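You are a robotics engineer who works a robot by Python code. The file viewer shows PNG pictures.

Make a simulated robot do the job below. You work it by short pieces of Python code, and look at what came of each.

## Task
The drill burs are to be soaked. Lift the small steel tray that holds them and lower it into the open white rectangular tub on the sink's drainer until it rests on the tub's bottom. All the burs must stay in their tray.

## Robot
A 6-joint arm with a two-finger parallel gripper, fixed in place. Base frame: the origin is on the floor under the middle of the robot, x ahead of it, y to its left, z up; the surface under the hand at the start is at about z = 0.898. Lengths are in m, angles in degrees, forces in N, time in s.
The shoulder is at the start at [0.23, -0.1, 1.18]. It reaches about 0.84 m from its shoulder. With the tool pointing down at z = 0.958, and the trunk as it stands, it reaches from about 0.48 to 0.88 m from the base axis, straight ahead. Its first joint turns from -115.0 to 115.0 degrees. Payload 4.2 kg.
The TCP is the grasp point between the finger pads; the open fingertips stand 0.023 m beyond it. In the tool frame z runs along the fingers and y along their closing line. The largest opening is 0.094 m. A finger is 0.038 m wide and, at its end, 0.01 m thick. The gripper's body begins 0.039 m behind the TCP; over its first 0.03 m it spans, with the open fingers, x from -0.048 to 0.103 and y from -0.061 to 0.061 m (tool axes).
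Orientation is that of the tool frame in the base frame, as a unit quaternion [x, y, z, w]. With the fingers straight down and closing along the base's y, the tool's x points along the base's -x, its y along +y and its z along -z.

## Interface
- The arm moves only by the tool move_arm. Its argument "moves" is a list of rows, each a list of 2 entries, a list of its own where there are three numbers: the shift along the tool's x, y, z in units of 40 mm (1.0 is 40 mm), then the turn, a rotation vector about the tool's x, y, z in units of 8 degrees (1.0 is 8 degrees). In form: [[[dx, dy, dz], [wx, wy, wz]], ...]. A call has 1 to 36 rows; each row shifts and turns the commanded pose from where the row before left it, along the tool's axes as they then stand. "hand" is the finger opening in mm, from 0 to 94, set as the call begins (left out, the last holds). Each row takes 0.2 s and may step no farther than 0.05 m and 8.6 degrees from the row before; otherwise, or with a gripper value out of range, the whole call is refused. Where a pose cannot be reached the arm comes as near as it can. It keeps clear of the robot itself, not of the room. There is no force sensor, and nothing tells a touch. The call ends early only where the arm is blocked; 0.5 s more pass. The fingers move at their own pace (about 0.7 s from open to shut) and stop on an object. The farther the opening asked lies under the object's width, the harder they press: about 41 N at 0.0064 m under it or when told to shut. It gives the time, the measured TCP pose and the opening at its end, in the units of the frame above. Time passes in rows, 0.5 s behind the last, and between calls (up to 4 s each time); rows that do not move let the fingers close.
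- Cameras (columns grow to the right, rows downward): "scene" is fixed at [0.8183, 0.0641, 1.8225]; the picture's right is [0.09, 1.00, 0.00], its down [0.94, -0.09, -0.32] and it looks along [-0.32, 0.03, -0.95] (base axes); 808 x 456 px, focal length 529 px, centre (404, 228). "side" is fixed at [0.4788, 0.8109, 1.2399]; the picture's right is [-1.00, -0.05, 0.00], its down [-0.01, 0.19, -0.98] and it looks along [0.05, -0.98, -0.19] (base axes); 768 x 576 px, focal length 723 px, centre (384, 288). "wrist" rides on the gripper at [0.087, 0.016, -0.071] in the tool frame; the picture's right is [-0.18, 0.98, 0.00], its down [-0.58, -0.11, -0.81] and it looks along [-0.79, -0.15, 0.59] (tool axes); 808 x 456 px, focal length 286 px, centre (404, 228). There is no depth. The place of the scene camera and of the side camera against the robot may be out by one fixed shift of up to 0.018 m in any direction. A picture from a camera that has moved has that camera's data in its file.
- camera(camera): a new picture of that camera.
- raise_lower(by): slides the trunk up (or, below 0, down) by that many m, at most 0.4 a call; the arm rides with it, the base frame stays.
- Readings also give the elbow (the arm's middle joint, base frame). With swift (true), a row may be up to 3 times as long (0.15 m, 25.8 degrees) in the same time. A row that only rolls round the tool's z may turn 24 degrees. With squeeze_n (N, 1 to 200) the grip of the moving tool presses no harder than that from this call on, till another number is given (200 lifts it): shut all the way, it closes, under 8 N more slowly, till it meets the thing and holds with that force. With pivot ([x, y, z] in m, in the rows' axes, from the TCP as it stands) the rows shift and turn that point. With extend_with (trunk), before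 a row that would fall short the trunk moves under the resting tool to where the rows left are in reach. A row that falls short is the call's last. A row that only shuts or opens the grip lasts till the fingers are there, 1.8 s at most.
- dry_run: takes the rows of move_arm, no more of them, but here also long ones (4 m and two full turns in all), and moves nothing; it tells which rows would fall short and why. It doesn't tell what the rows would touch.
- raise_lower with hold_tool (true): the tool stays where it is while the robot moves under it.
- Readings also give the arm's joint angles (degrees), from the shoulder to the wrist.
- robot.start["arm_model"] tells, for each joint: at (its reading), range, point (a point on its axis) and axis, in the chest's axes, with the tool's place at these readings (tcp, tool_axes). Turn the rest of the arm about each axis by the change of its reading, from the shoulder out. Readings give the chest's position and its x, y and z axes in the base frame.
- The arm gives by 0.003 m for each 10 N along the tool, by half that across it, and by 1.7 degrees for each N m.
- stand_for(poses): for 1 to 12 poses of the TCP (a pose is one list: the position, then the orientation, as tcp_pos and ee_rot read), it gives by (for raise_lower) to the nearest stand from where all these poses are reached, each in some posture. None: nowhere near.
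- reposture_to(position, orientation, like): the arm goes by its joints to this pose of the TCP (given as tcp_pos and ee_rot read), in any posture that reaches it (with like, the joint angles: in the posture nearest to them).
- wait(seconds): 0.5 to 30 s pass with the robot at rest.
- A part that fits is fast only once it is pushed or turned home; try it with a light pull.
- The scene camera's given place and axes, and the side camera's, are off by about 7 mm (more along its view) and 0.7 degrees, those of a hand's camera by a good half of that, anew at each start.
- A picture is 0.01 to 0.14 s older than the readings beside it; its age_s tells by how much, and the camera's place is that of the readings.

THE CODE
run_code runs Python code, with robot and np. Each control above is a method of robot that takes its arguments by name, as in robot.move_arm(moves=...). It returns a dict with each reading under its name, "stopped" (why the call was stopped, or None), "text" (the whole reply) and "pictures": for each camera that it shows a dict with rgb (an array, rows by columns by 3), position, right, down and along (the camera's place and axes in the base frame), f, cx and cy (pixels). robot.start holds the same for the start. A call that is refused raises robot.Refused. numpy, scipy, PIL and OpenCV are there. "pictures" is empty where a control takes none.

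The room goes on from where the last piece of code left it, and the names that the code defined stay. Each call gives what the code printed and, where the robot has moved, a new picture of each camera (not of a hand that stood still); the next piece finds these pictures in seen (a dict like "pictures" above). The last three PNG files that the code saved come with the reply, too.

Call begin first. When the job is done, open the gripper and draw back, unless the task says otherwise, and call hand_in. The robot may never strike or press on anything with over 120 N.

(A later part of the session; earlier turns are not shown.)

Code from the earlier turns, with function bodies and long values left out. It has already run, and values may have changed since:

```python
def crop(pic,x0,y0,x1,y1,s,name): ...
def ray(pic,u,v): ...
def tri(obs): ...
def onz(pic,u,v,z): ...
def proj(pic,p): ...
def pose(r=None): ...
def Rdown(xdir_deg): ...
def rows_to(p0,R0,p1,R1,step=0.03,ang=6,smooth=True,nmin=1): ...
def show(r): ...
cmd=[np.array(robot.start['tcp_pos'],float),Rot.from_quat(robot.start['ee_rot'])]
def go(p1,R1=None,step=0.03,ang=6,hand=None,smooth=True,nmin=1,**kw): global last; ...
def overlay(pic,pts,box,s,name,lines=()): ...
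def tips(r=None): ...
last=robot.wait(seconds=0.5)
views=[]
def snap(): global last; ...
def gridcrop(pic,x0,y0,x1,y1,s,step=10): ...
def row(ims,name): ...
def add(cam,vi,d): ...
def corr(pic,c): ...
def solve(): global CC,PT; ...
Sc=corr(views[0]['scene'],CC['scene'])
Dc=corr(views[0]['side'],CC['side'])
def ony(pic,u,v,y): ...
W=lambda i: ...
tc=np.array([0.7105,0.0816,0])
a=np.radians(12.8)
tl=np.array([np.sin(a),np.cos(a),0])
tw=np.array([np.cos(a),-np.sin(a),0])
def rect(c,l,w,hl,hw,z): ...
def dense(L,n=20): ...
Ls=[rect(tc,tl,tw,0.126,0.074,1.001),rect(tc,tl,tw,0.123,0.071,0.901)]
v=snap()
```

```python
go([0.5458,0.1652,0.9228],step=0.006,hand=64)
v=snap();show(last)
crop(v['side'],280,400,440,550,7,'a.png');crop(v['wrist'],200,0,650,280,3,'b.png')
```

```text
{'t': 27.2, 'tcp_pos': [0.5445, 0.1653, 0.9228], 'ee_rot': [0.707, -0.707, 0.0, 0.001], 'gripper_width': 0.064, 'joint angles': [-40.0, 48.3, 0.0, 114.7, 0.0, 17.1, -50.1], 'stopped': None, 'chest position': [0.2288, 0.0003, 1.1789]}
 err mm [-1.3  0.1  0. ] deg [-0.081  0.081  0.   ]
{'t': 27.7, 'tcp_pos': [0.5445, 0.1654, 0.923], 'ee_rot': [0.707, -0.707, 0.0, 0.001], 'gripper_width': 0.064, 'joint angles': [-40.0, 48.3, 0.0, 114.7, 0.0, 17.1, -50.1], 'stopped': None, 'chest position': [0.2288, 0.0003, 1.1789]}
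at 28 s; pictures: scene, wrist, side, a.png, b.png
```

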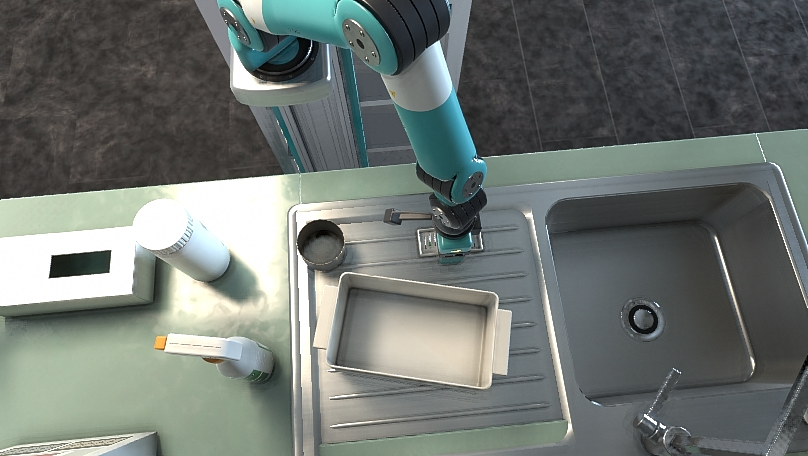

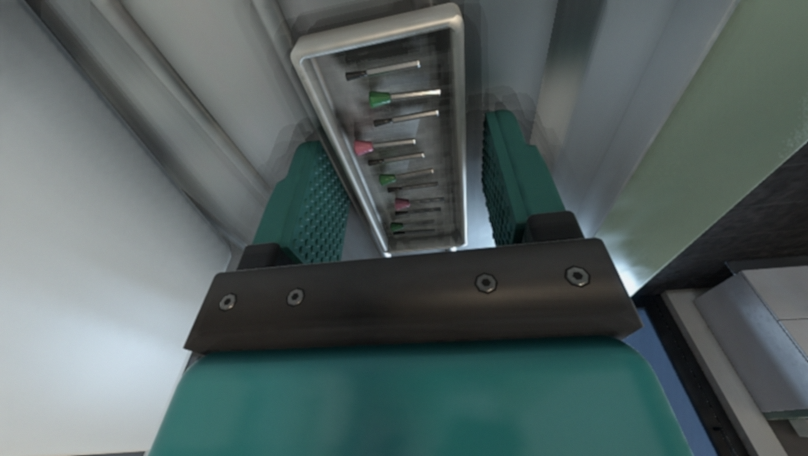

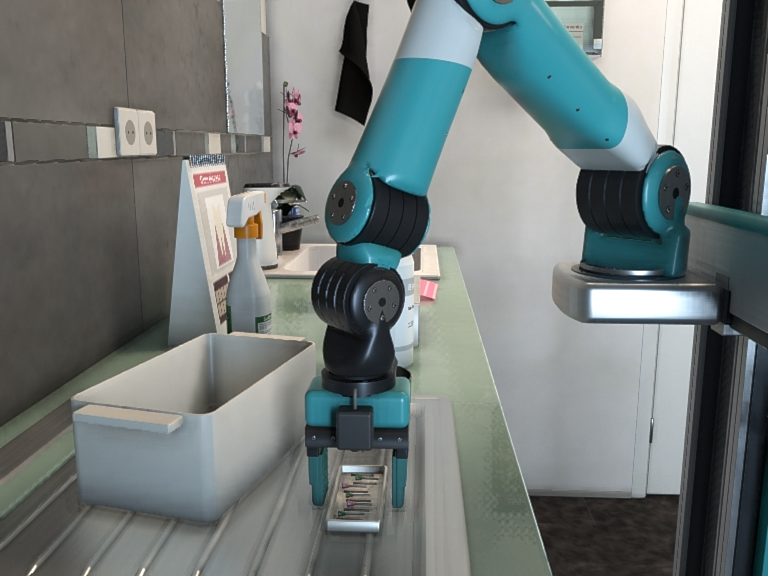

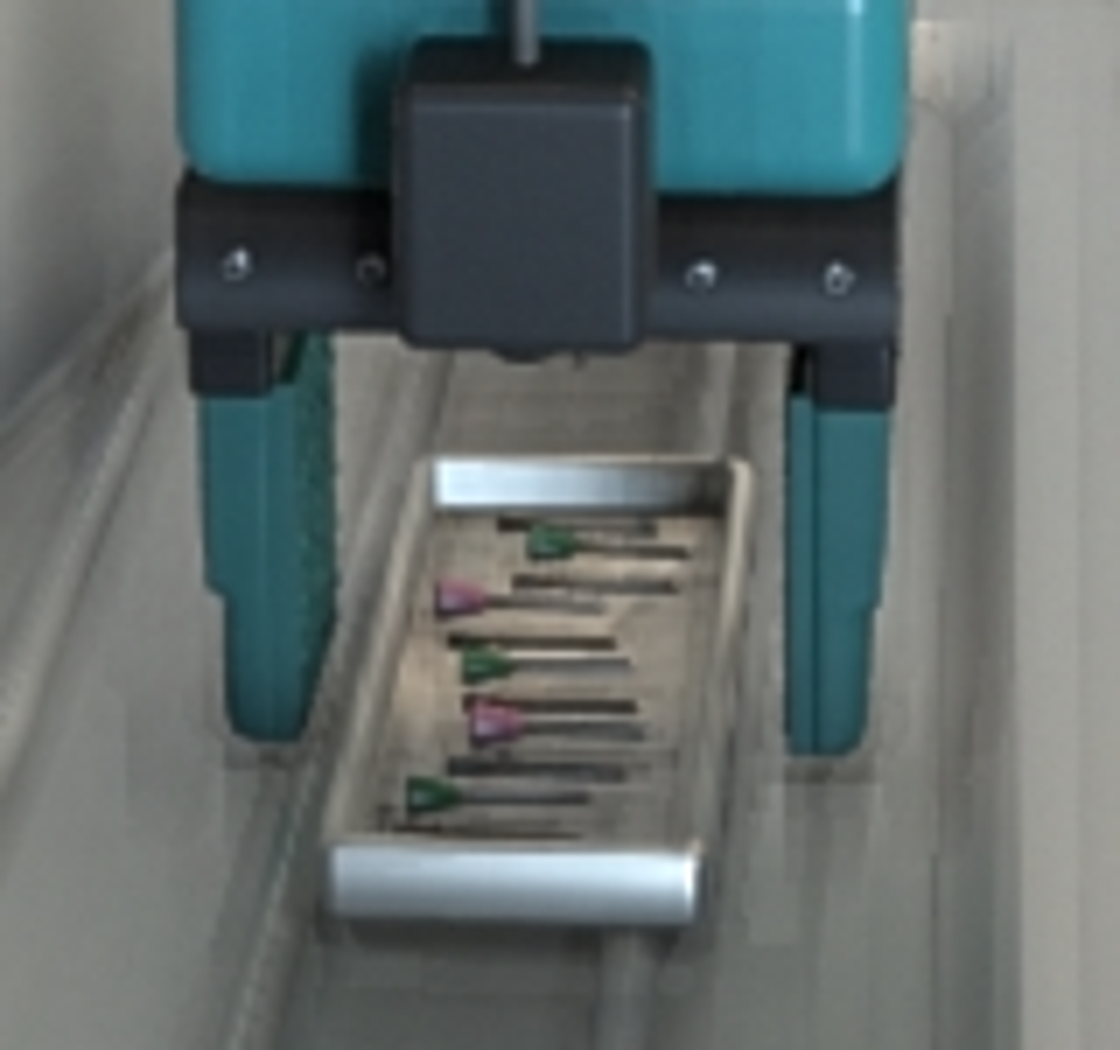

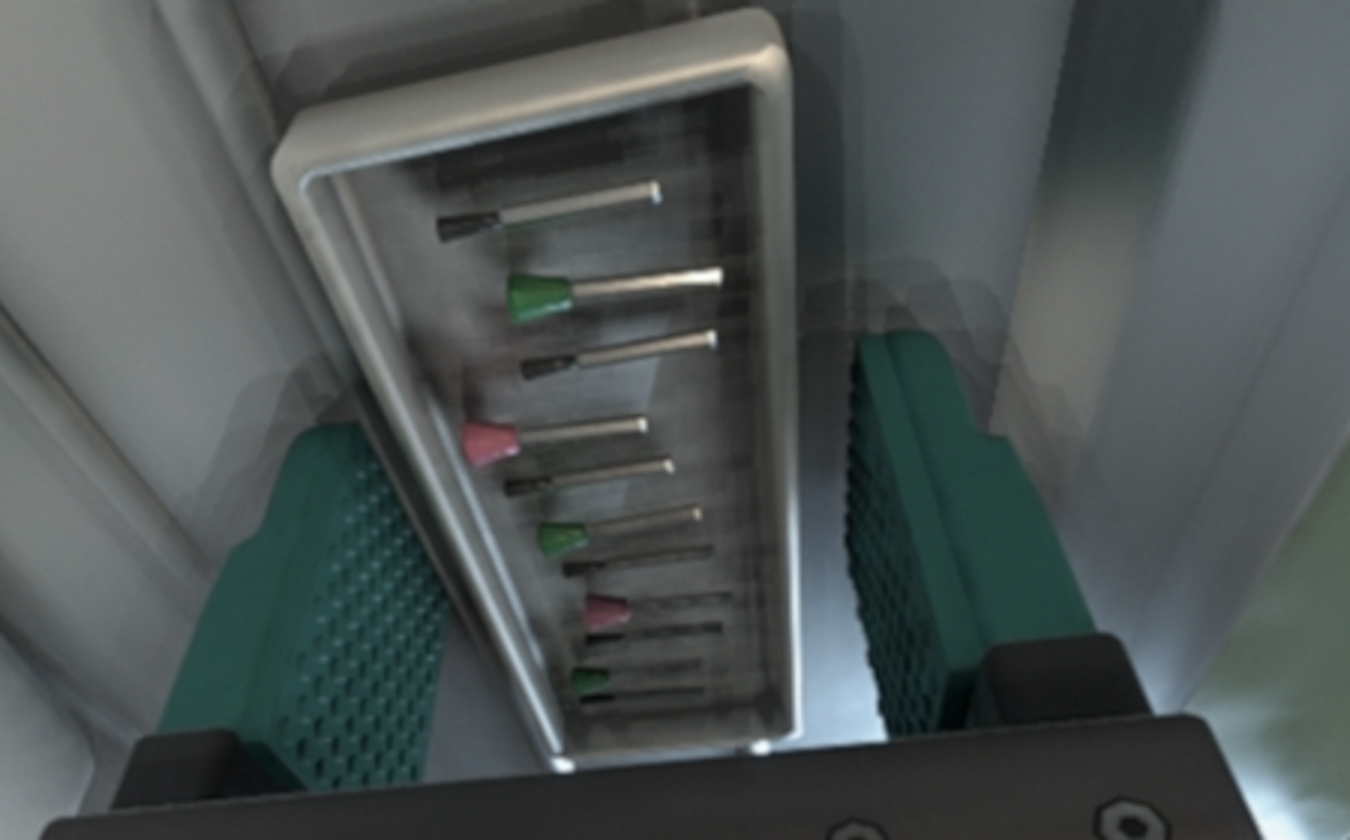

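```python
Z=[[0,0,0],[0,0,0]]
go([0.5465,0.1652,0.9218],step=0.006,hand=56,nmin=2)
last=robot.move_arm(moves=[Z]*8,hand=0,squeeze_n=6);show(last)
last=robot.move_arm(moves=[Z]*4,hand=0,squeeze_n=18);show(last)
v=snap();show(last);g0=v
crop(v['side'],280,400,440,550,7,'a.png');crop(v['wrist'],200,0,650,280,3,'b.png')
```

```text
{'t': 28.7, 'tcp_pos': [0.5466, 0.1652, 0.9213], 'ee_rot': [0.707, -0.707, 0.0, 0.001], 'gripper_width': 0.0558, 'joint angles': [-40.0, 48.6, 0.0, 114.3, 0.0, 17.2, -50.1], 'stopped': None, 'chest position': [0.2286, 0.0002, 1.179]}
 err mm [ 0.1  0.  -0.5] deg [-0.081  0.081  0.   ]
{'t': 30.8, 'tcp_pos': [0.5466, 0.1652, 0.9213], 'ee_rot': [0.707, -0.707, 0.0, 0.0], 'gripper_width': 0.0499, 'joint angles': [-40.0, 48.6, 0.0, 114.3, 0.0, 17.1, -50.1], 'stopped': None, 'chest position': [0.2288, 0.0003, 1.1789]}
{'t': 31.7, 'tcp_pos': [0.5466, 0.1652, 0.9213], 'ee_rot': [0.707, -0.707, 0.0, 0.0], 'gripper_width': 0.0499, 'joint angles': [-40.0, 48.6, 0.0, 114.3, 0.0, 17.1, -50.1], 'stopped': None, 'chest position': [0.2288, 0.0003, 1.1789]}
{'t': 32.2, 'tcp_pos': [0.5466, 0.1652, 0.9213], 'ee_rot': [0.707, -0.707, 0.0, 0.0], 'gripper_width': 0.0499, 'joint angles': [-40.0, 48.6, 0.0, 114.3, 0.0, 17.1, -50.1], 'stopped': None, 'chest position': [0.2288, 0.0003, 1.1789]}
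at 32 s; pictures: scene, wrist, side, a.png, b.png
```

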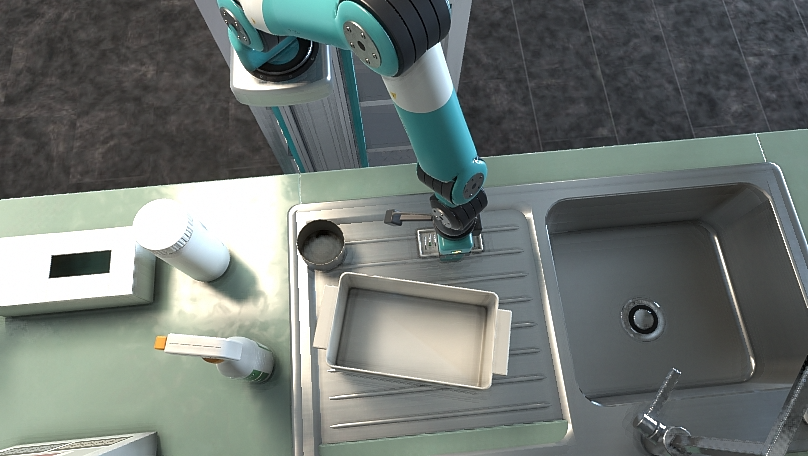

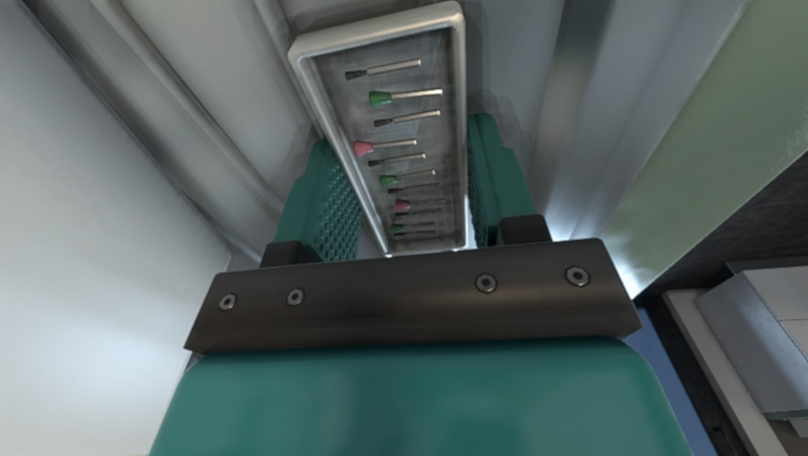

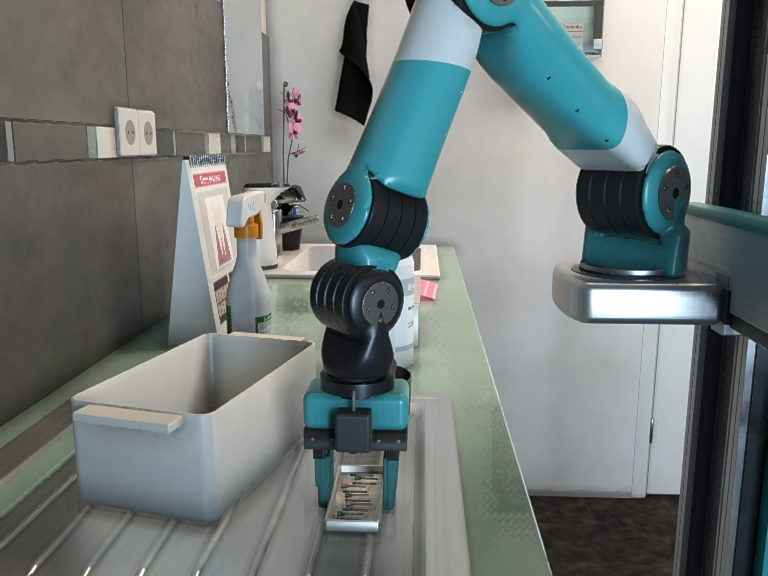

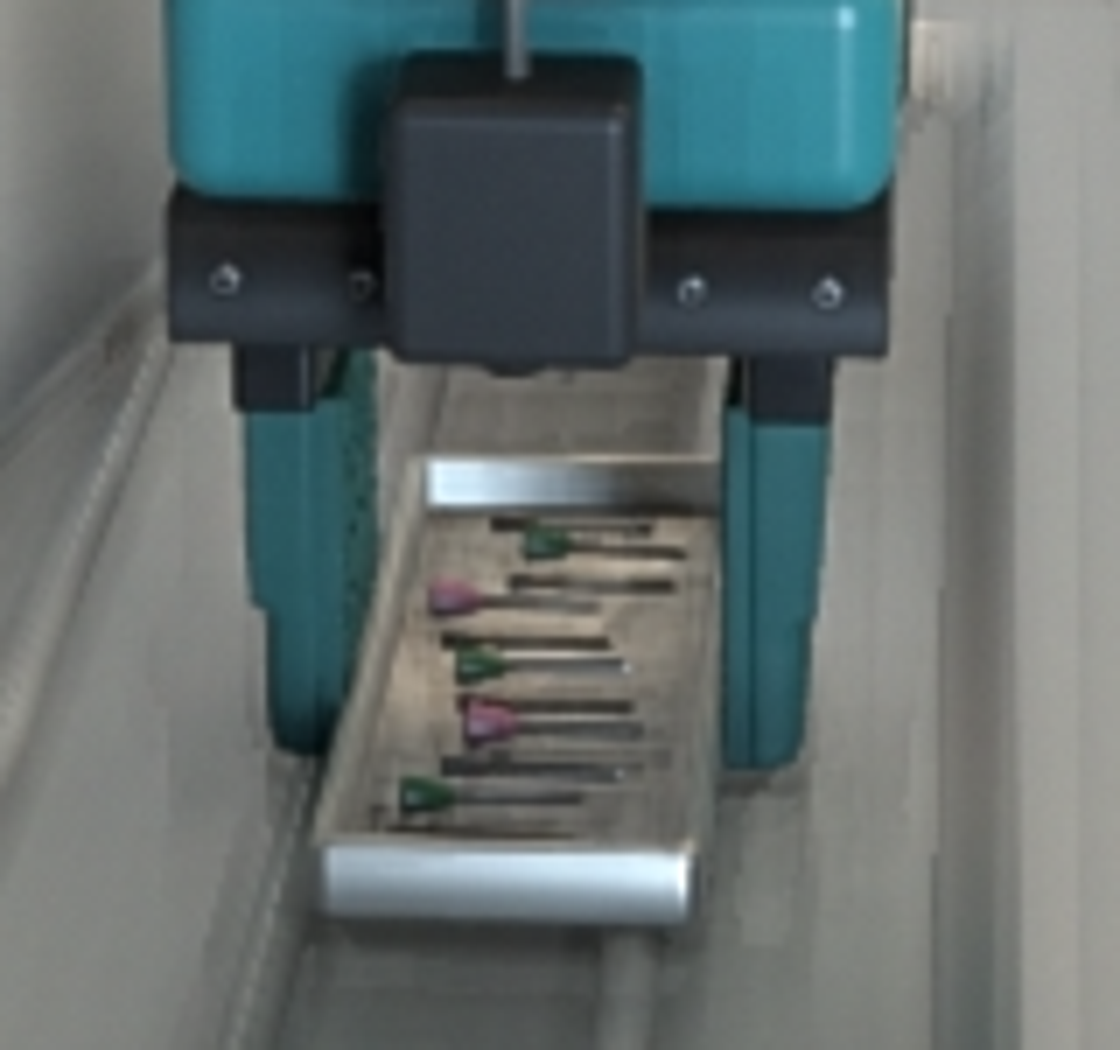

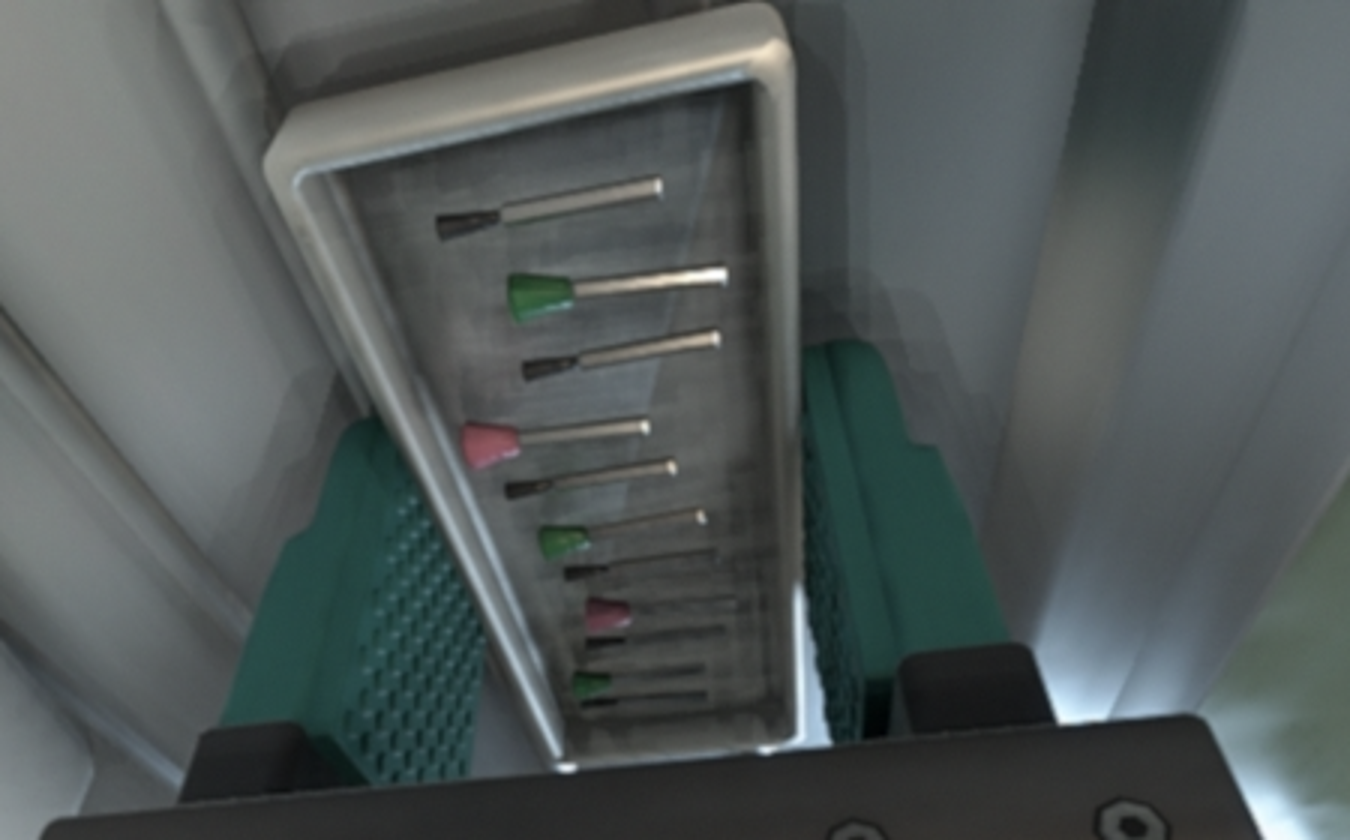

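```python
go([0.5465,0.1652,0.947],step=0.005)
v=snap();show(last)
crop(v['side'],280,400,440,550,7,'a.png');crop(v['wrist'],200,0,650,280,3,'b.png')
```

```text
{'t': 34.1, 'tcp_pos': [0.5457, 0.1663, 0.9459], 'ee_rot': [0.707, -0.707, 0.0, 0.001], 'gripper_width': 0.0499, 'joint angles': [-40.0, 44.8, 0.0, 115.1, 0.0, 20.1, -50.1], 'stopped': None, 'chest position': [0.2287, 0.0003, 1.1789]}
 err mm [-0.8  1.1 -1.1] deg [-0.081  0.081  0.   ]
{'t': 34.6, 'tcp_pos': [0.5458, 0.1664, 0.9459], 'ee_rot': [0.707, -0.707, 0.0, 0.0], 'gripper_width': 0.0499, 'joint angles': [-40.0, 44.9, 0.0, 115.1, 0.0, 20.0, -50.1], 'stopped': None, 'chest position': [0.2288, 0.0003, 1.1789]}
at 35 s; pictures: scene, wrist, side, a.png, b.png
```

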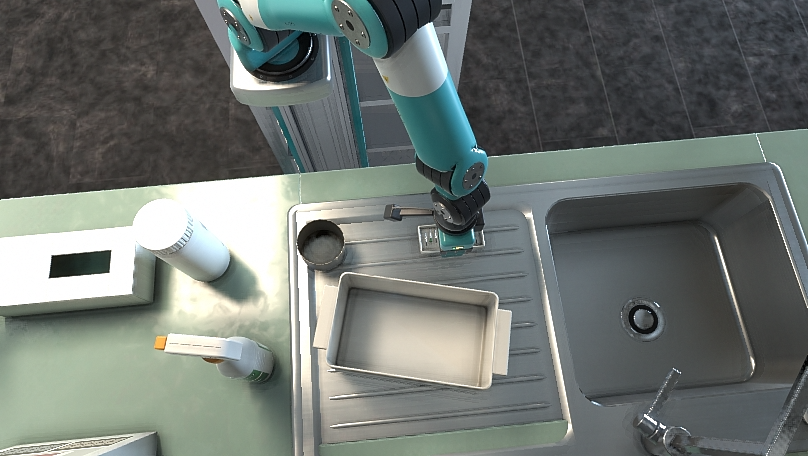

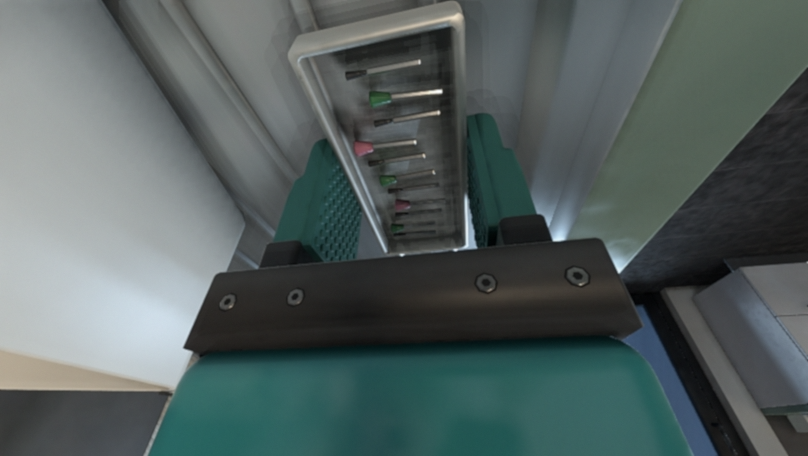

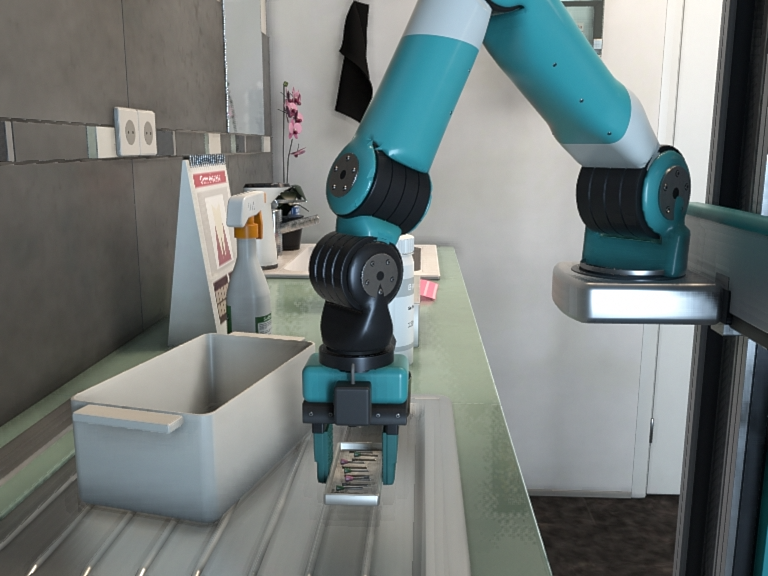

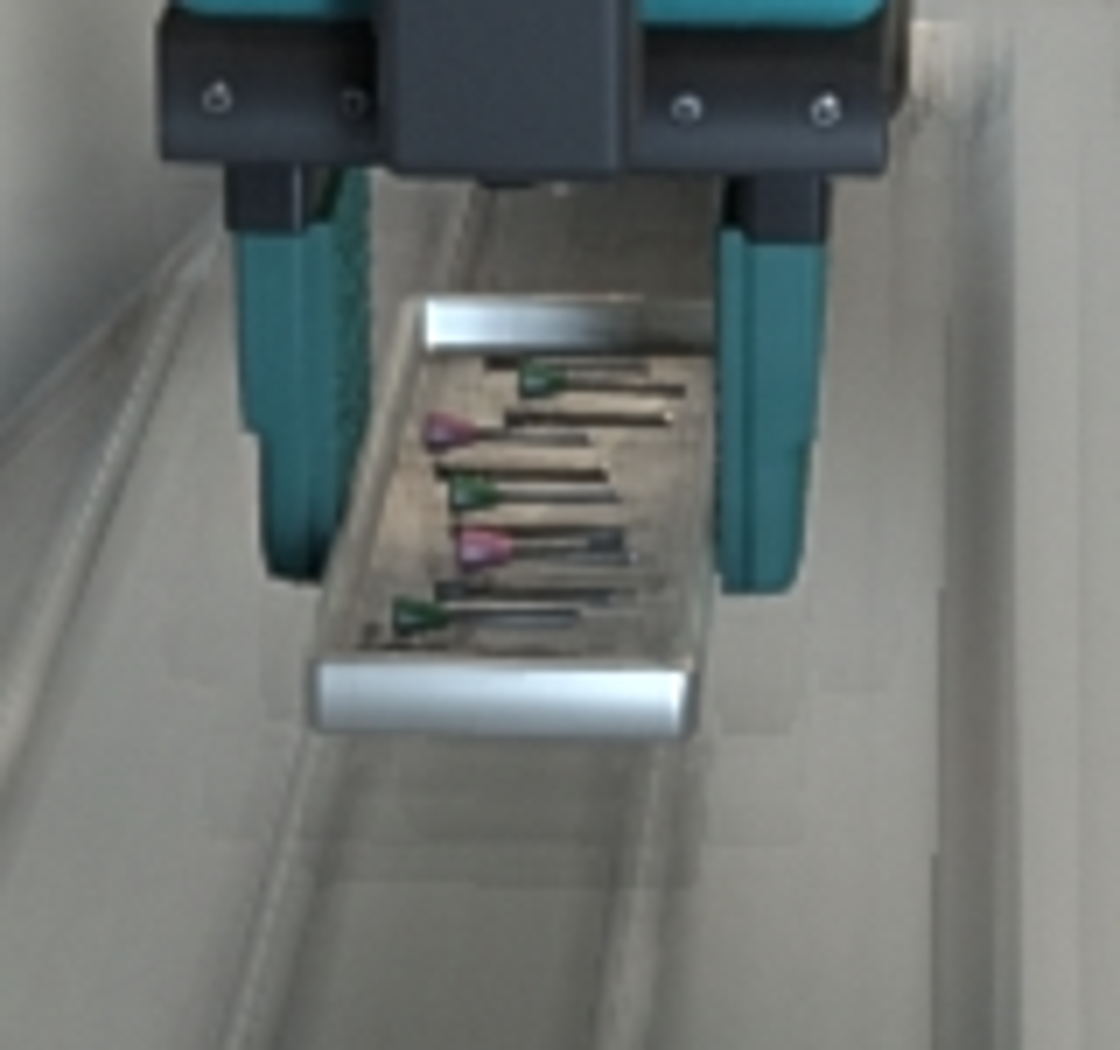

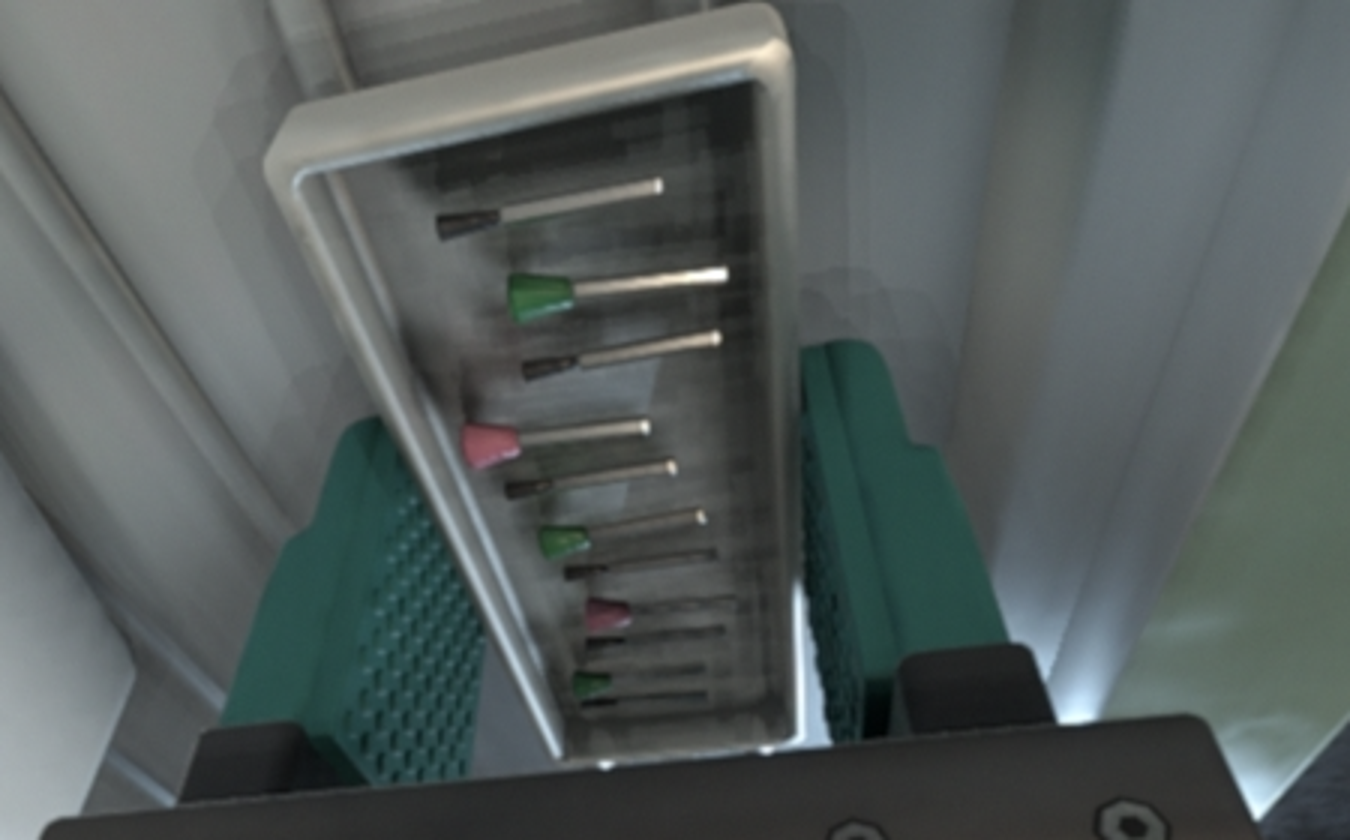

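```python
go([0.5465,0.1652,1.065],step=0.012)
tc=np.array([0.712,0.082,0]); tgt=tc+tl*0.025; print(tgt)
go([tgt[0],tgt[1],1.065],Rdown(-102.8),step=0.012)
v=snap();show(last)
crop(v['side'],50,200,350,500,4,'a.png')
overlay(corr(v['wrist'],CC['wrist']),[],(150,0,700,280),3,'b.png',[rect(tc,tl,tw,0.126,0.074,1.001)])
```

```text
{'t': 38.2, 'tcp_pos': [0.5474, 0.1643, 1.0651], 'ee_rot': [0.707, -0.707, 0.0, 0.001], 'gripper_width': 0.0499, 'joint angles': [-39.9, 28.6, 0.0, 115.0, 0.0, 36.5, -50.2], 'stopped': None, 'chest position': [0.2287, 0.0002, 1.1789]}
 err mm [ 0.9 -0.9  0.1] deg [-0.081  0.081  0.   ]
[0.7175 0.1064 0.    ]
{'t': 43.3, 'tcp_pos': [0.7178, 0.1066, 1.0651], 'ee_rot': [-0.623, 0.783, 0.001, -0.001], 'gripper_width': 0.0499, 'joint angles': [-22.8, 43.3, 0.0, 85.9, -0.1, 50.9, -54.0], 'stopped': None, 'chest position': [0.2288, 0.0003, 1.1789]}
 err mm [0.2613 0.2213 0.1   ] deg [ 0.0181  0.1609 -0.1844]
{'t': 43.8, 'tcp_pos': [0.7178, 0.1068, 1.0651], 'ee_rot': [-0.623, 0.783, 0.001, -0.001], 'gripper_width': 0.0499, 'joint angles': [-22.9, 43.3, 0.0, 85.9, -0.1, 50.8, -54.0], 'stopped': None, 'chest position': [0.2288, 0.0003, 1.1789]}
at 44 s; pictures: scene, wrist, side, a.png, b.png
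```

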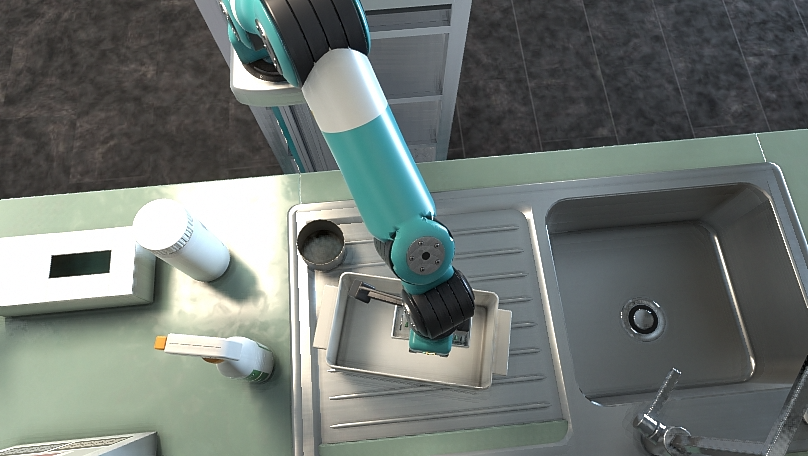

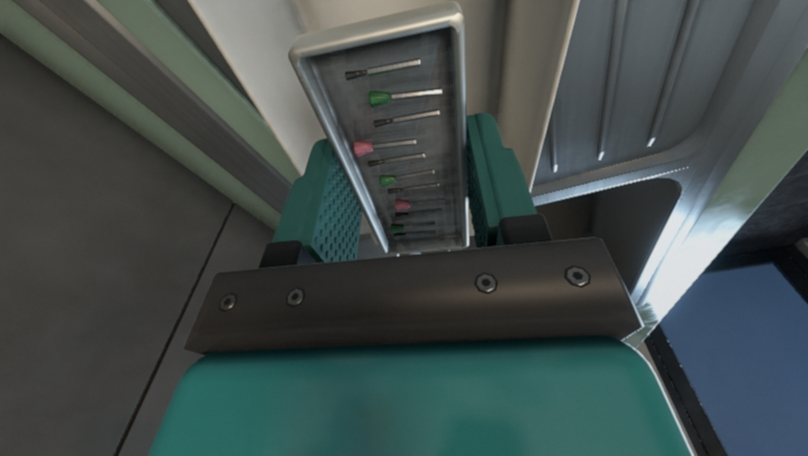

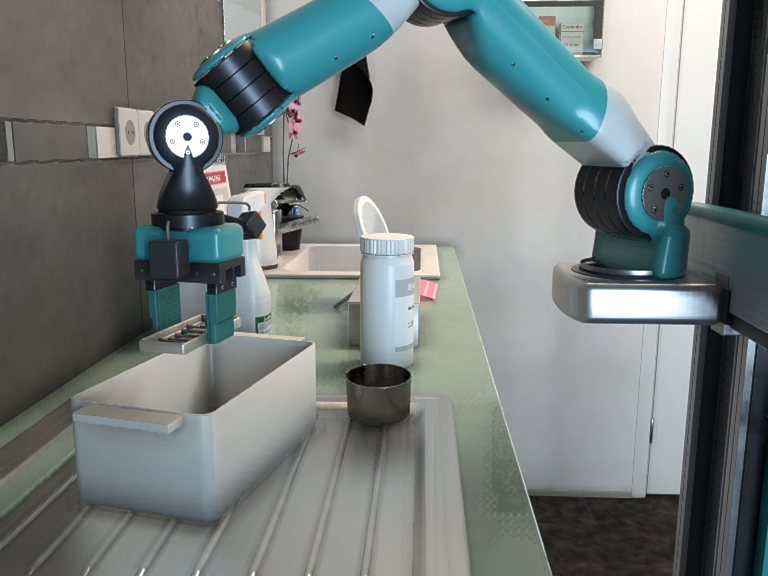

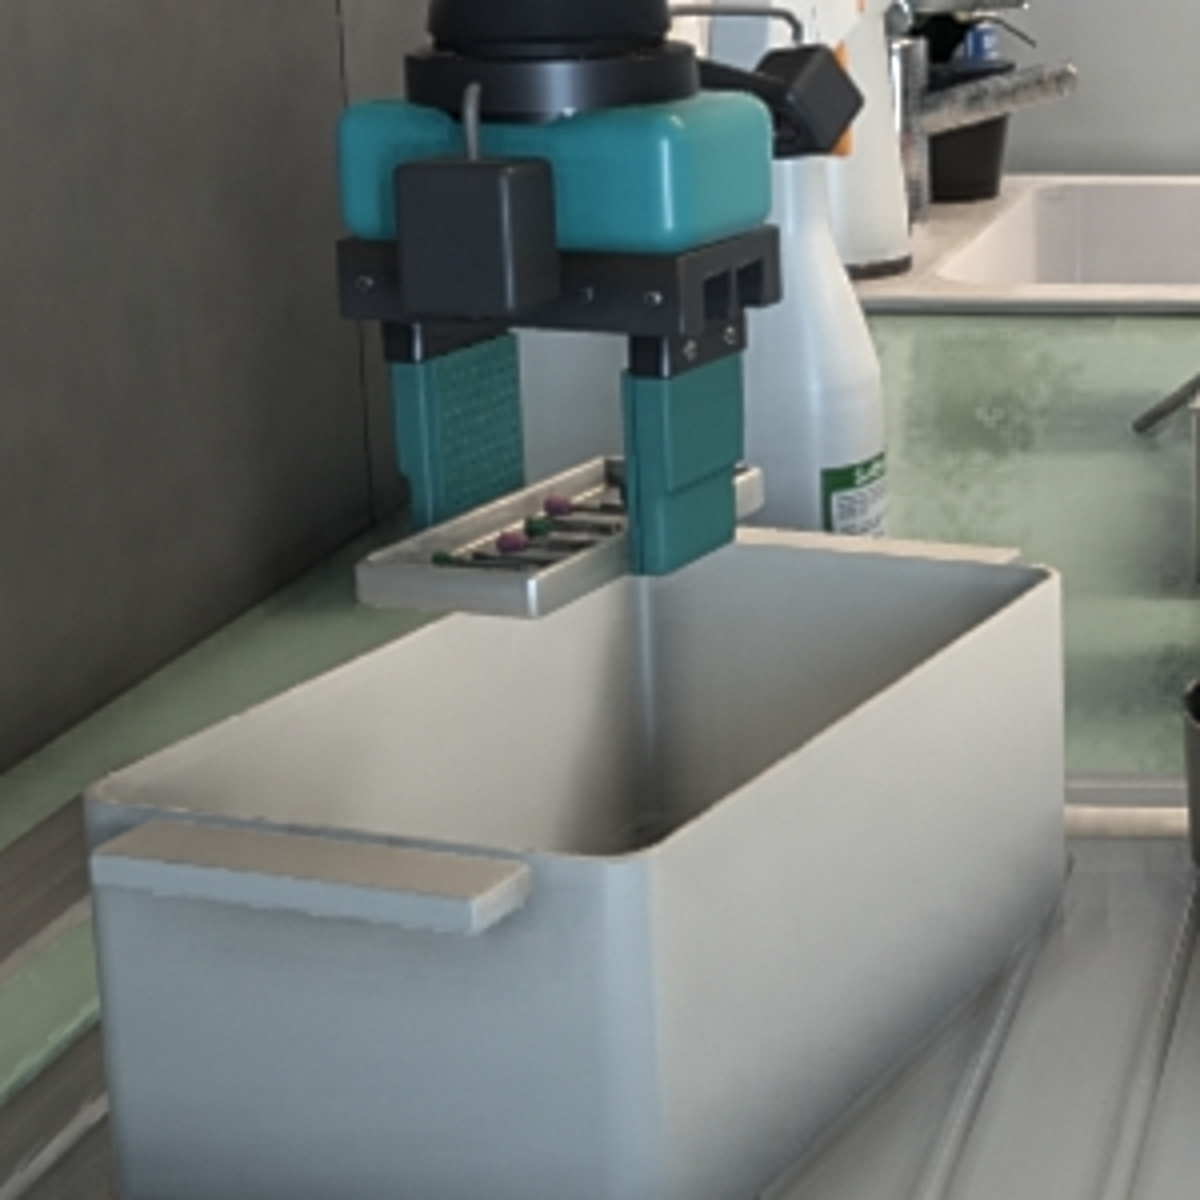

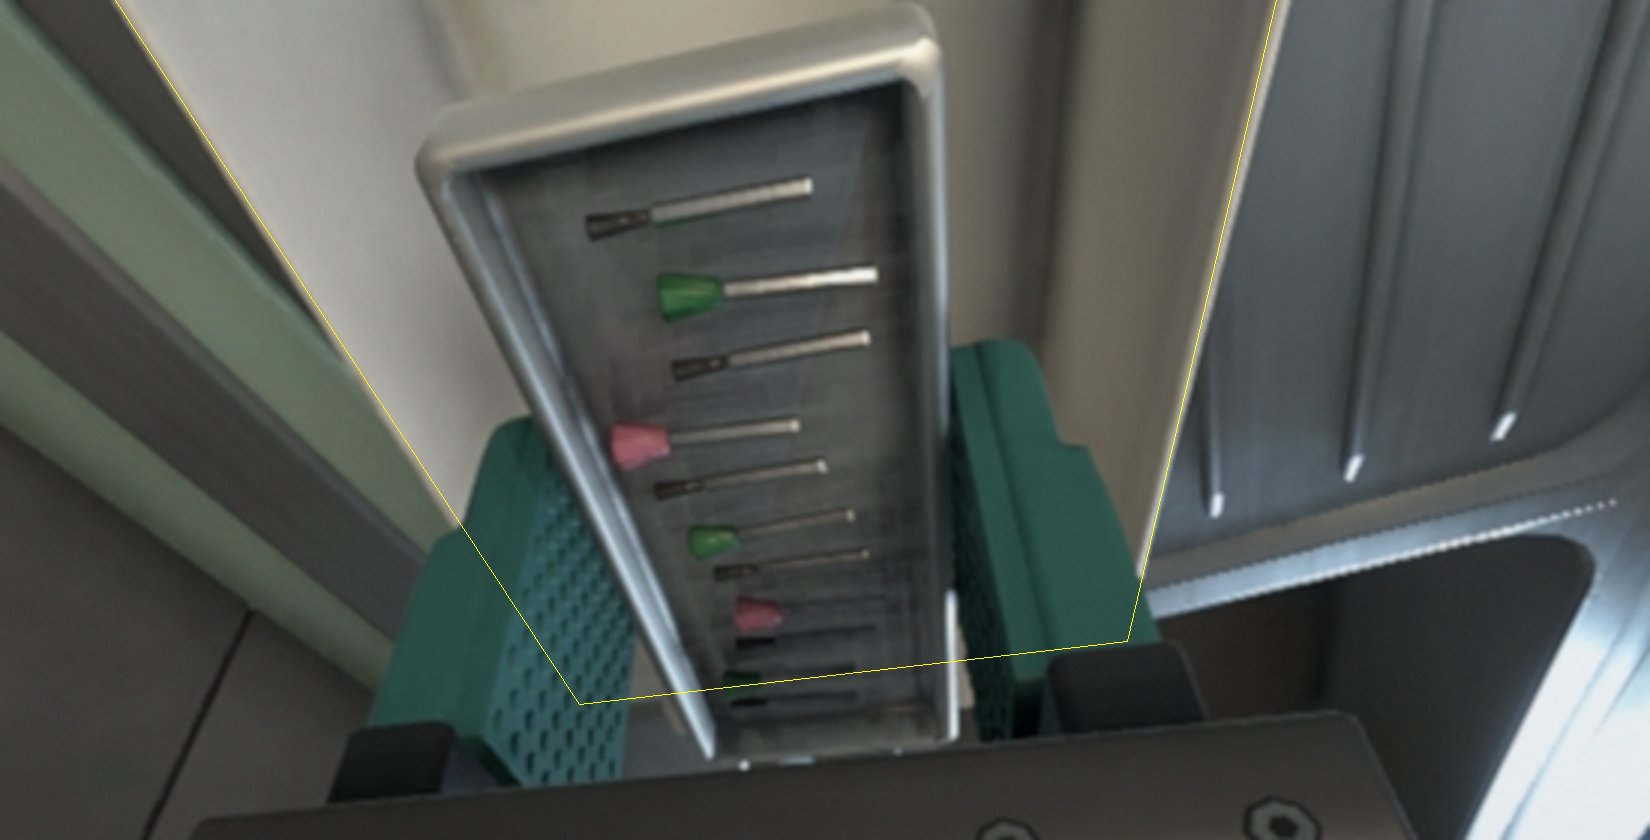

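```python
print(robot.dry_run(moves=rows_to(*cmd,np.array([tgt[0],tgt[1],0.92]),cmd[1]))['text'])
go([tgt[0],tgt[1],0.957],step=0.010)
v=snap();show(last)
crop(v['side'],50,260,350,540,4,'a.png')
crop(v['scene'],310,240,520,400,6,'b.png')
```

```text
every row is in reach
{'t': 47.7, 'tcp_pos': [0.717, 0.1049, 0.9575], 'ee_rot': [-0.623, 0.783, 0.001, -0.001], 'gripper_width': 0.0499, 'joint angles': [-22.9, 54.7, 0.0, 86.5, -0.1, 38.9, -54.1], 'stopped': None, 'chest position': [0.2288, 0.0003, 1.1789]}
 err mm [-0.5387 -1.4787  0.5   ] deg [ 0.0181  0.1609 -0.1844]
{'t': 48.2, 'tcp_pos': [0.717, 0.1049, 0.9575], 'ee_rot': [-0.623, 0.783, 0.001, -0.001], 'gripper_width': 0.0499, 'joint angles': [-22.9, 54.7, 0.0, 86.5, -0.1, 38.9, -54.1], 'stopped': None, 'chest position': [0.2288, 0.0003, 1.1789]}
at 48 s; pictures: scene, wrist, side, a.png, b.png
```

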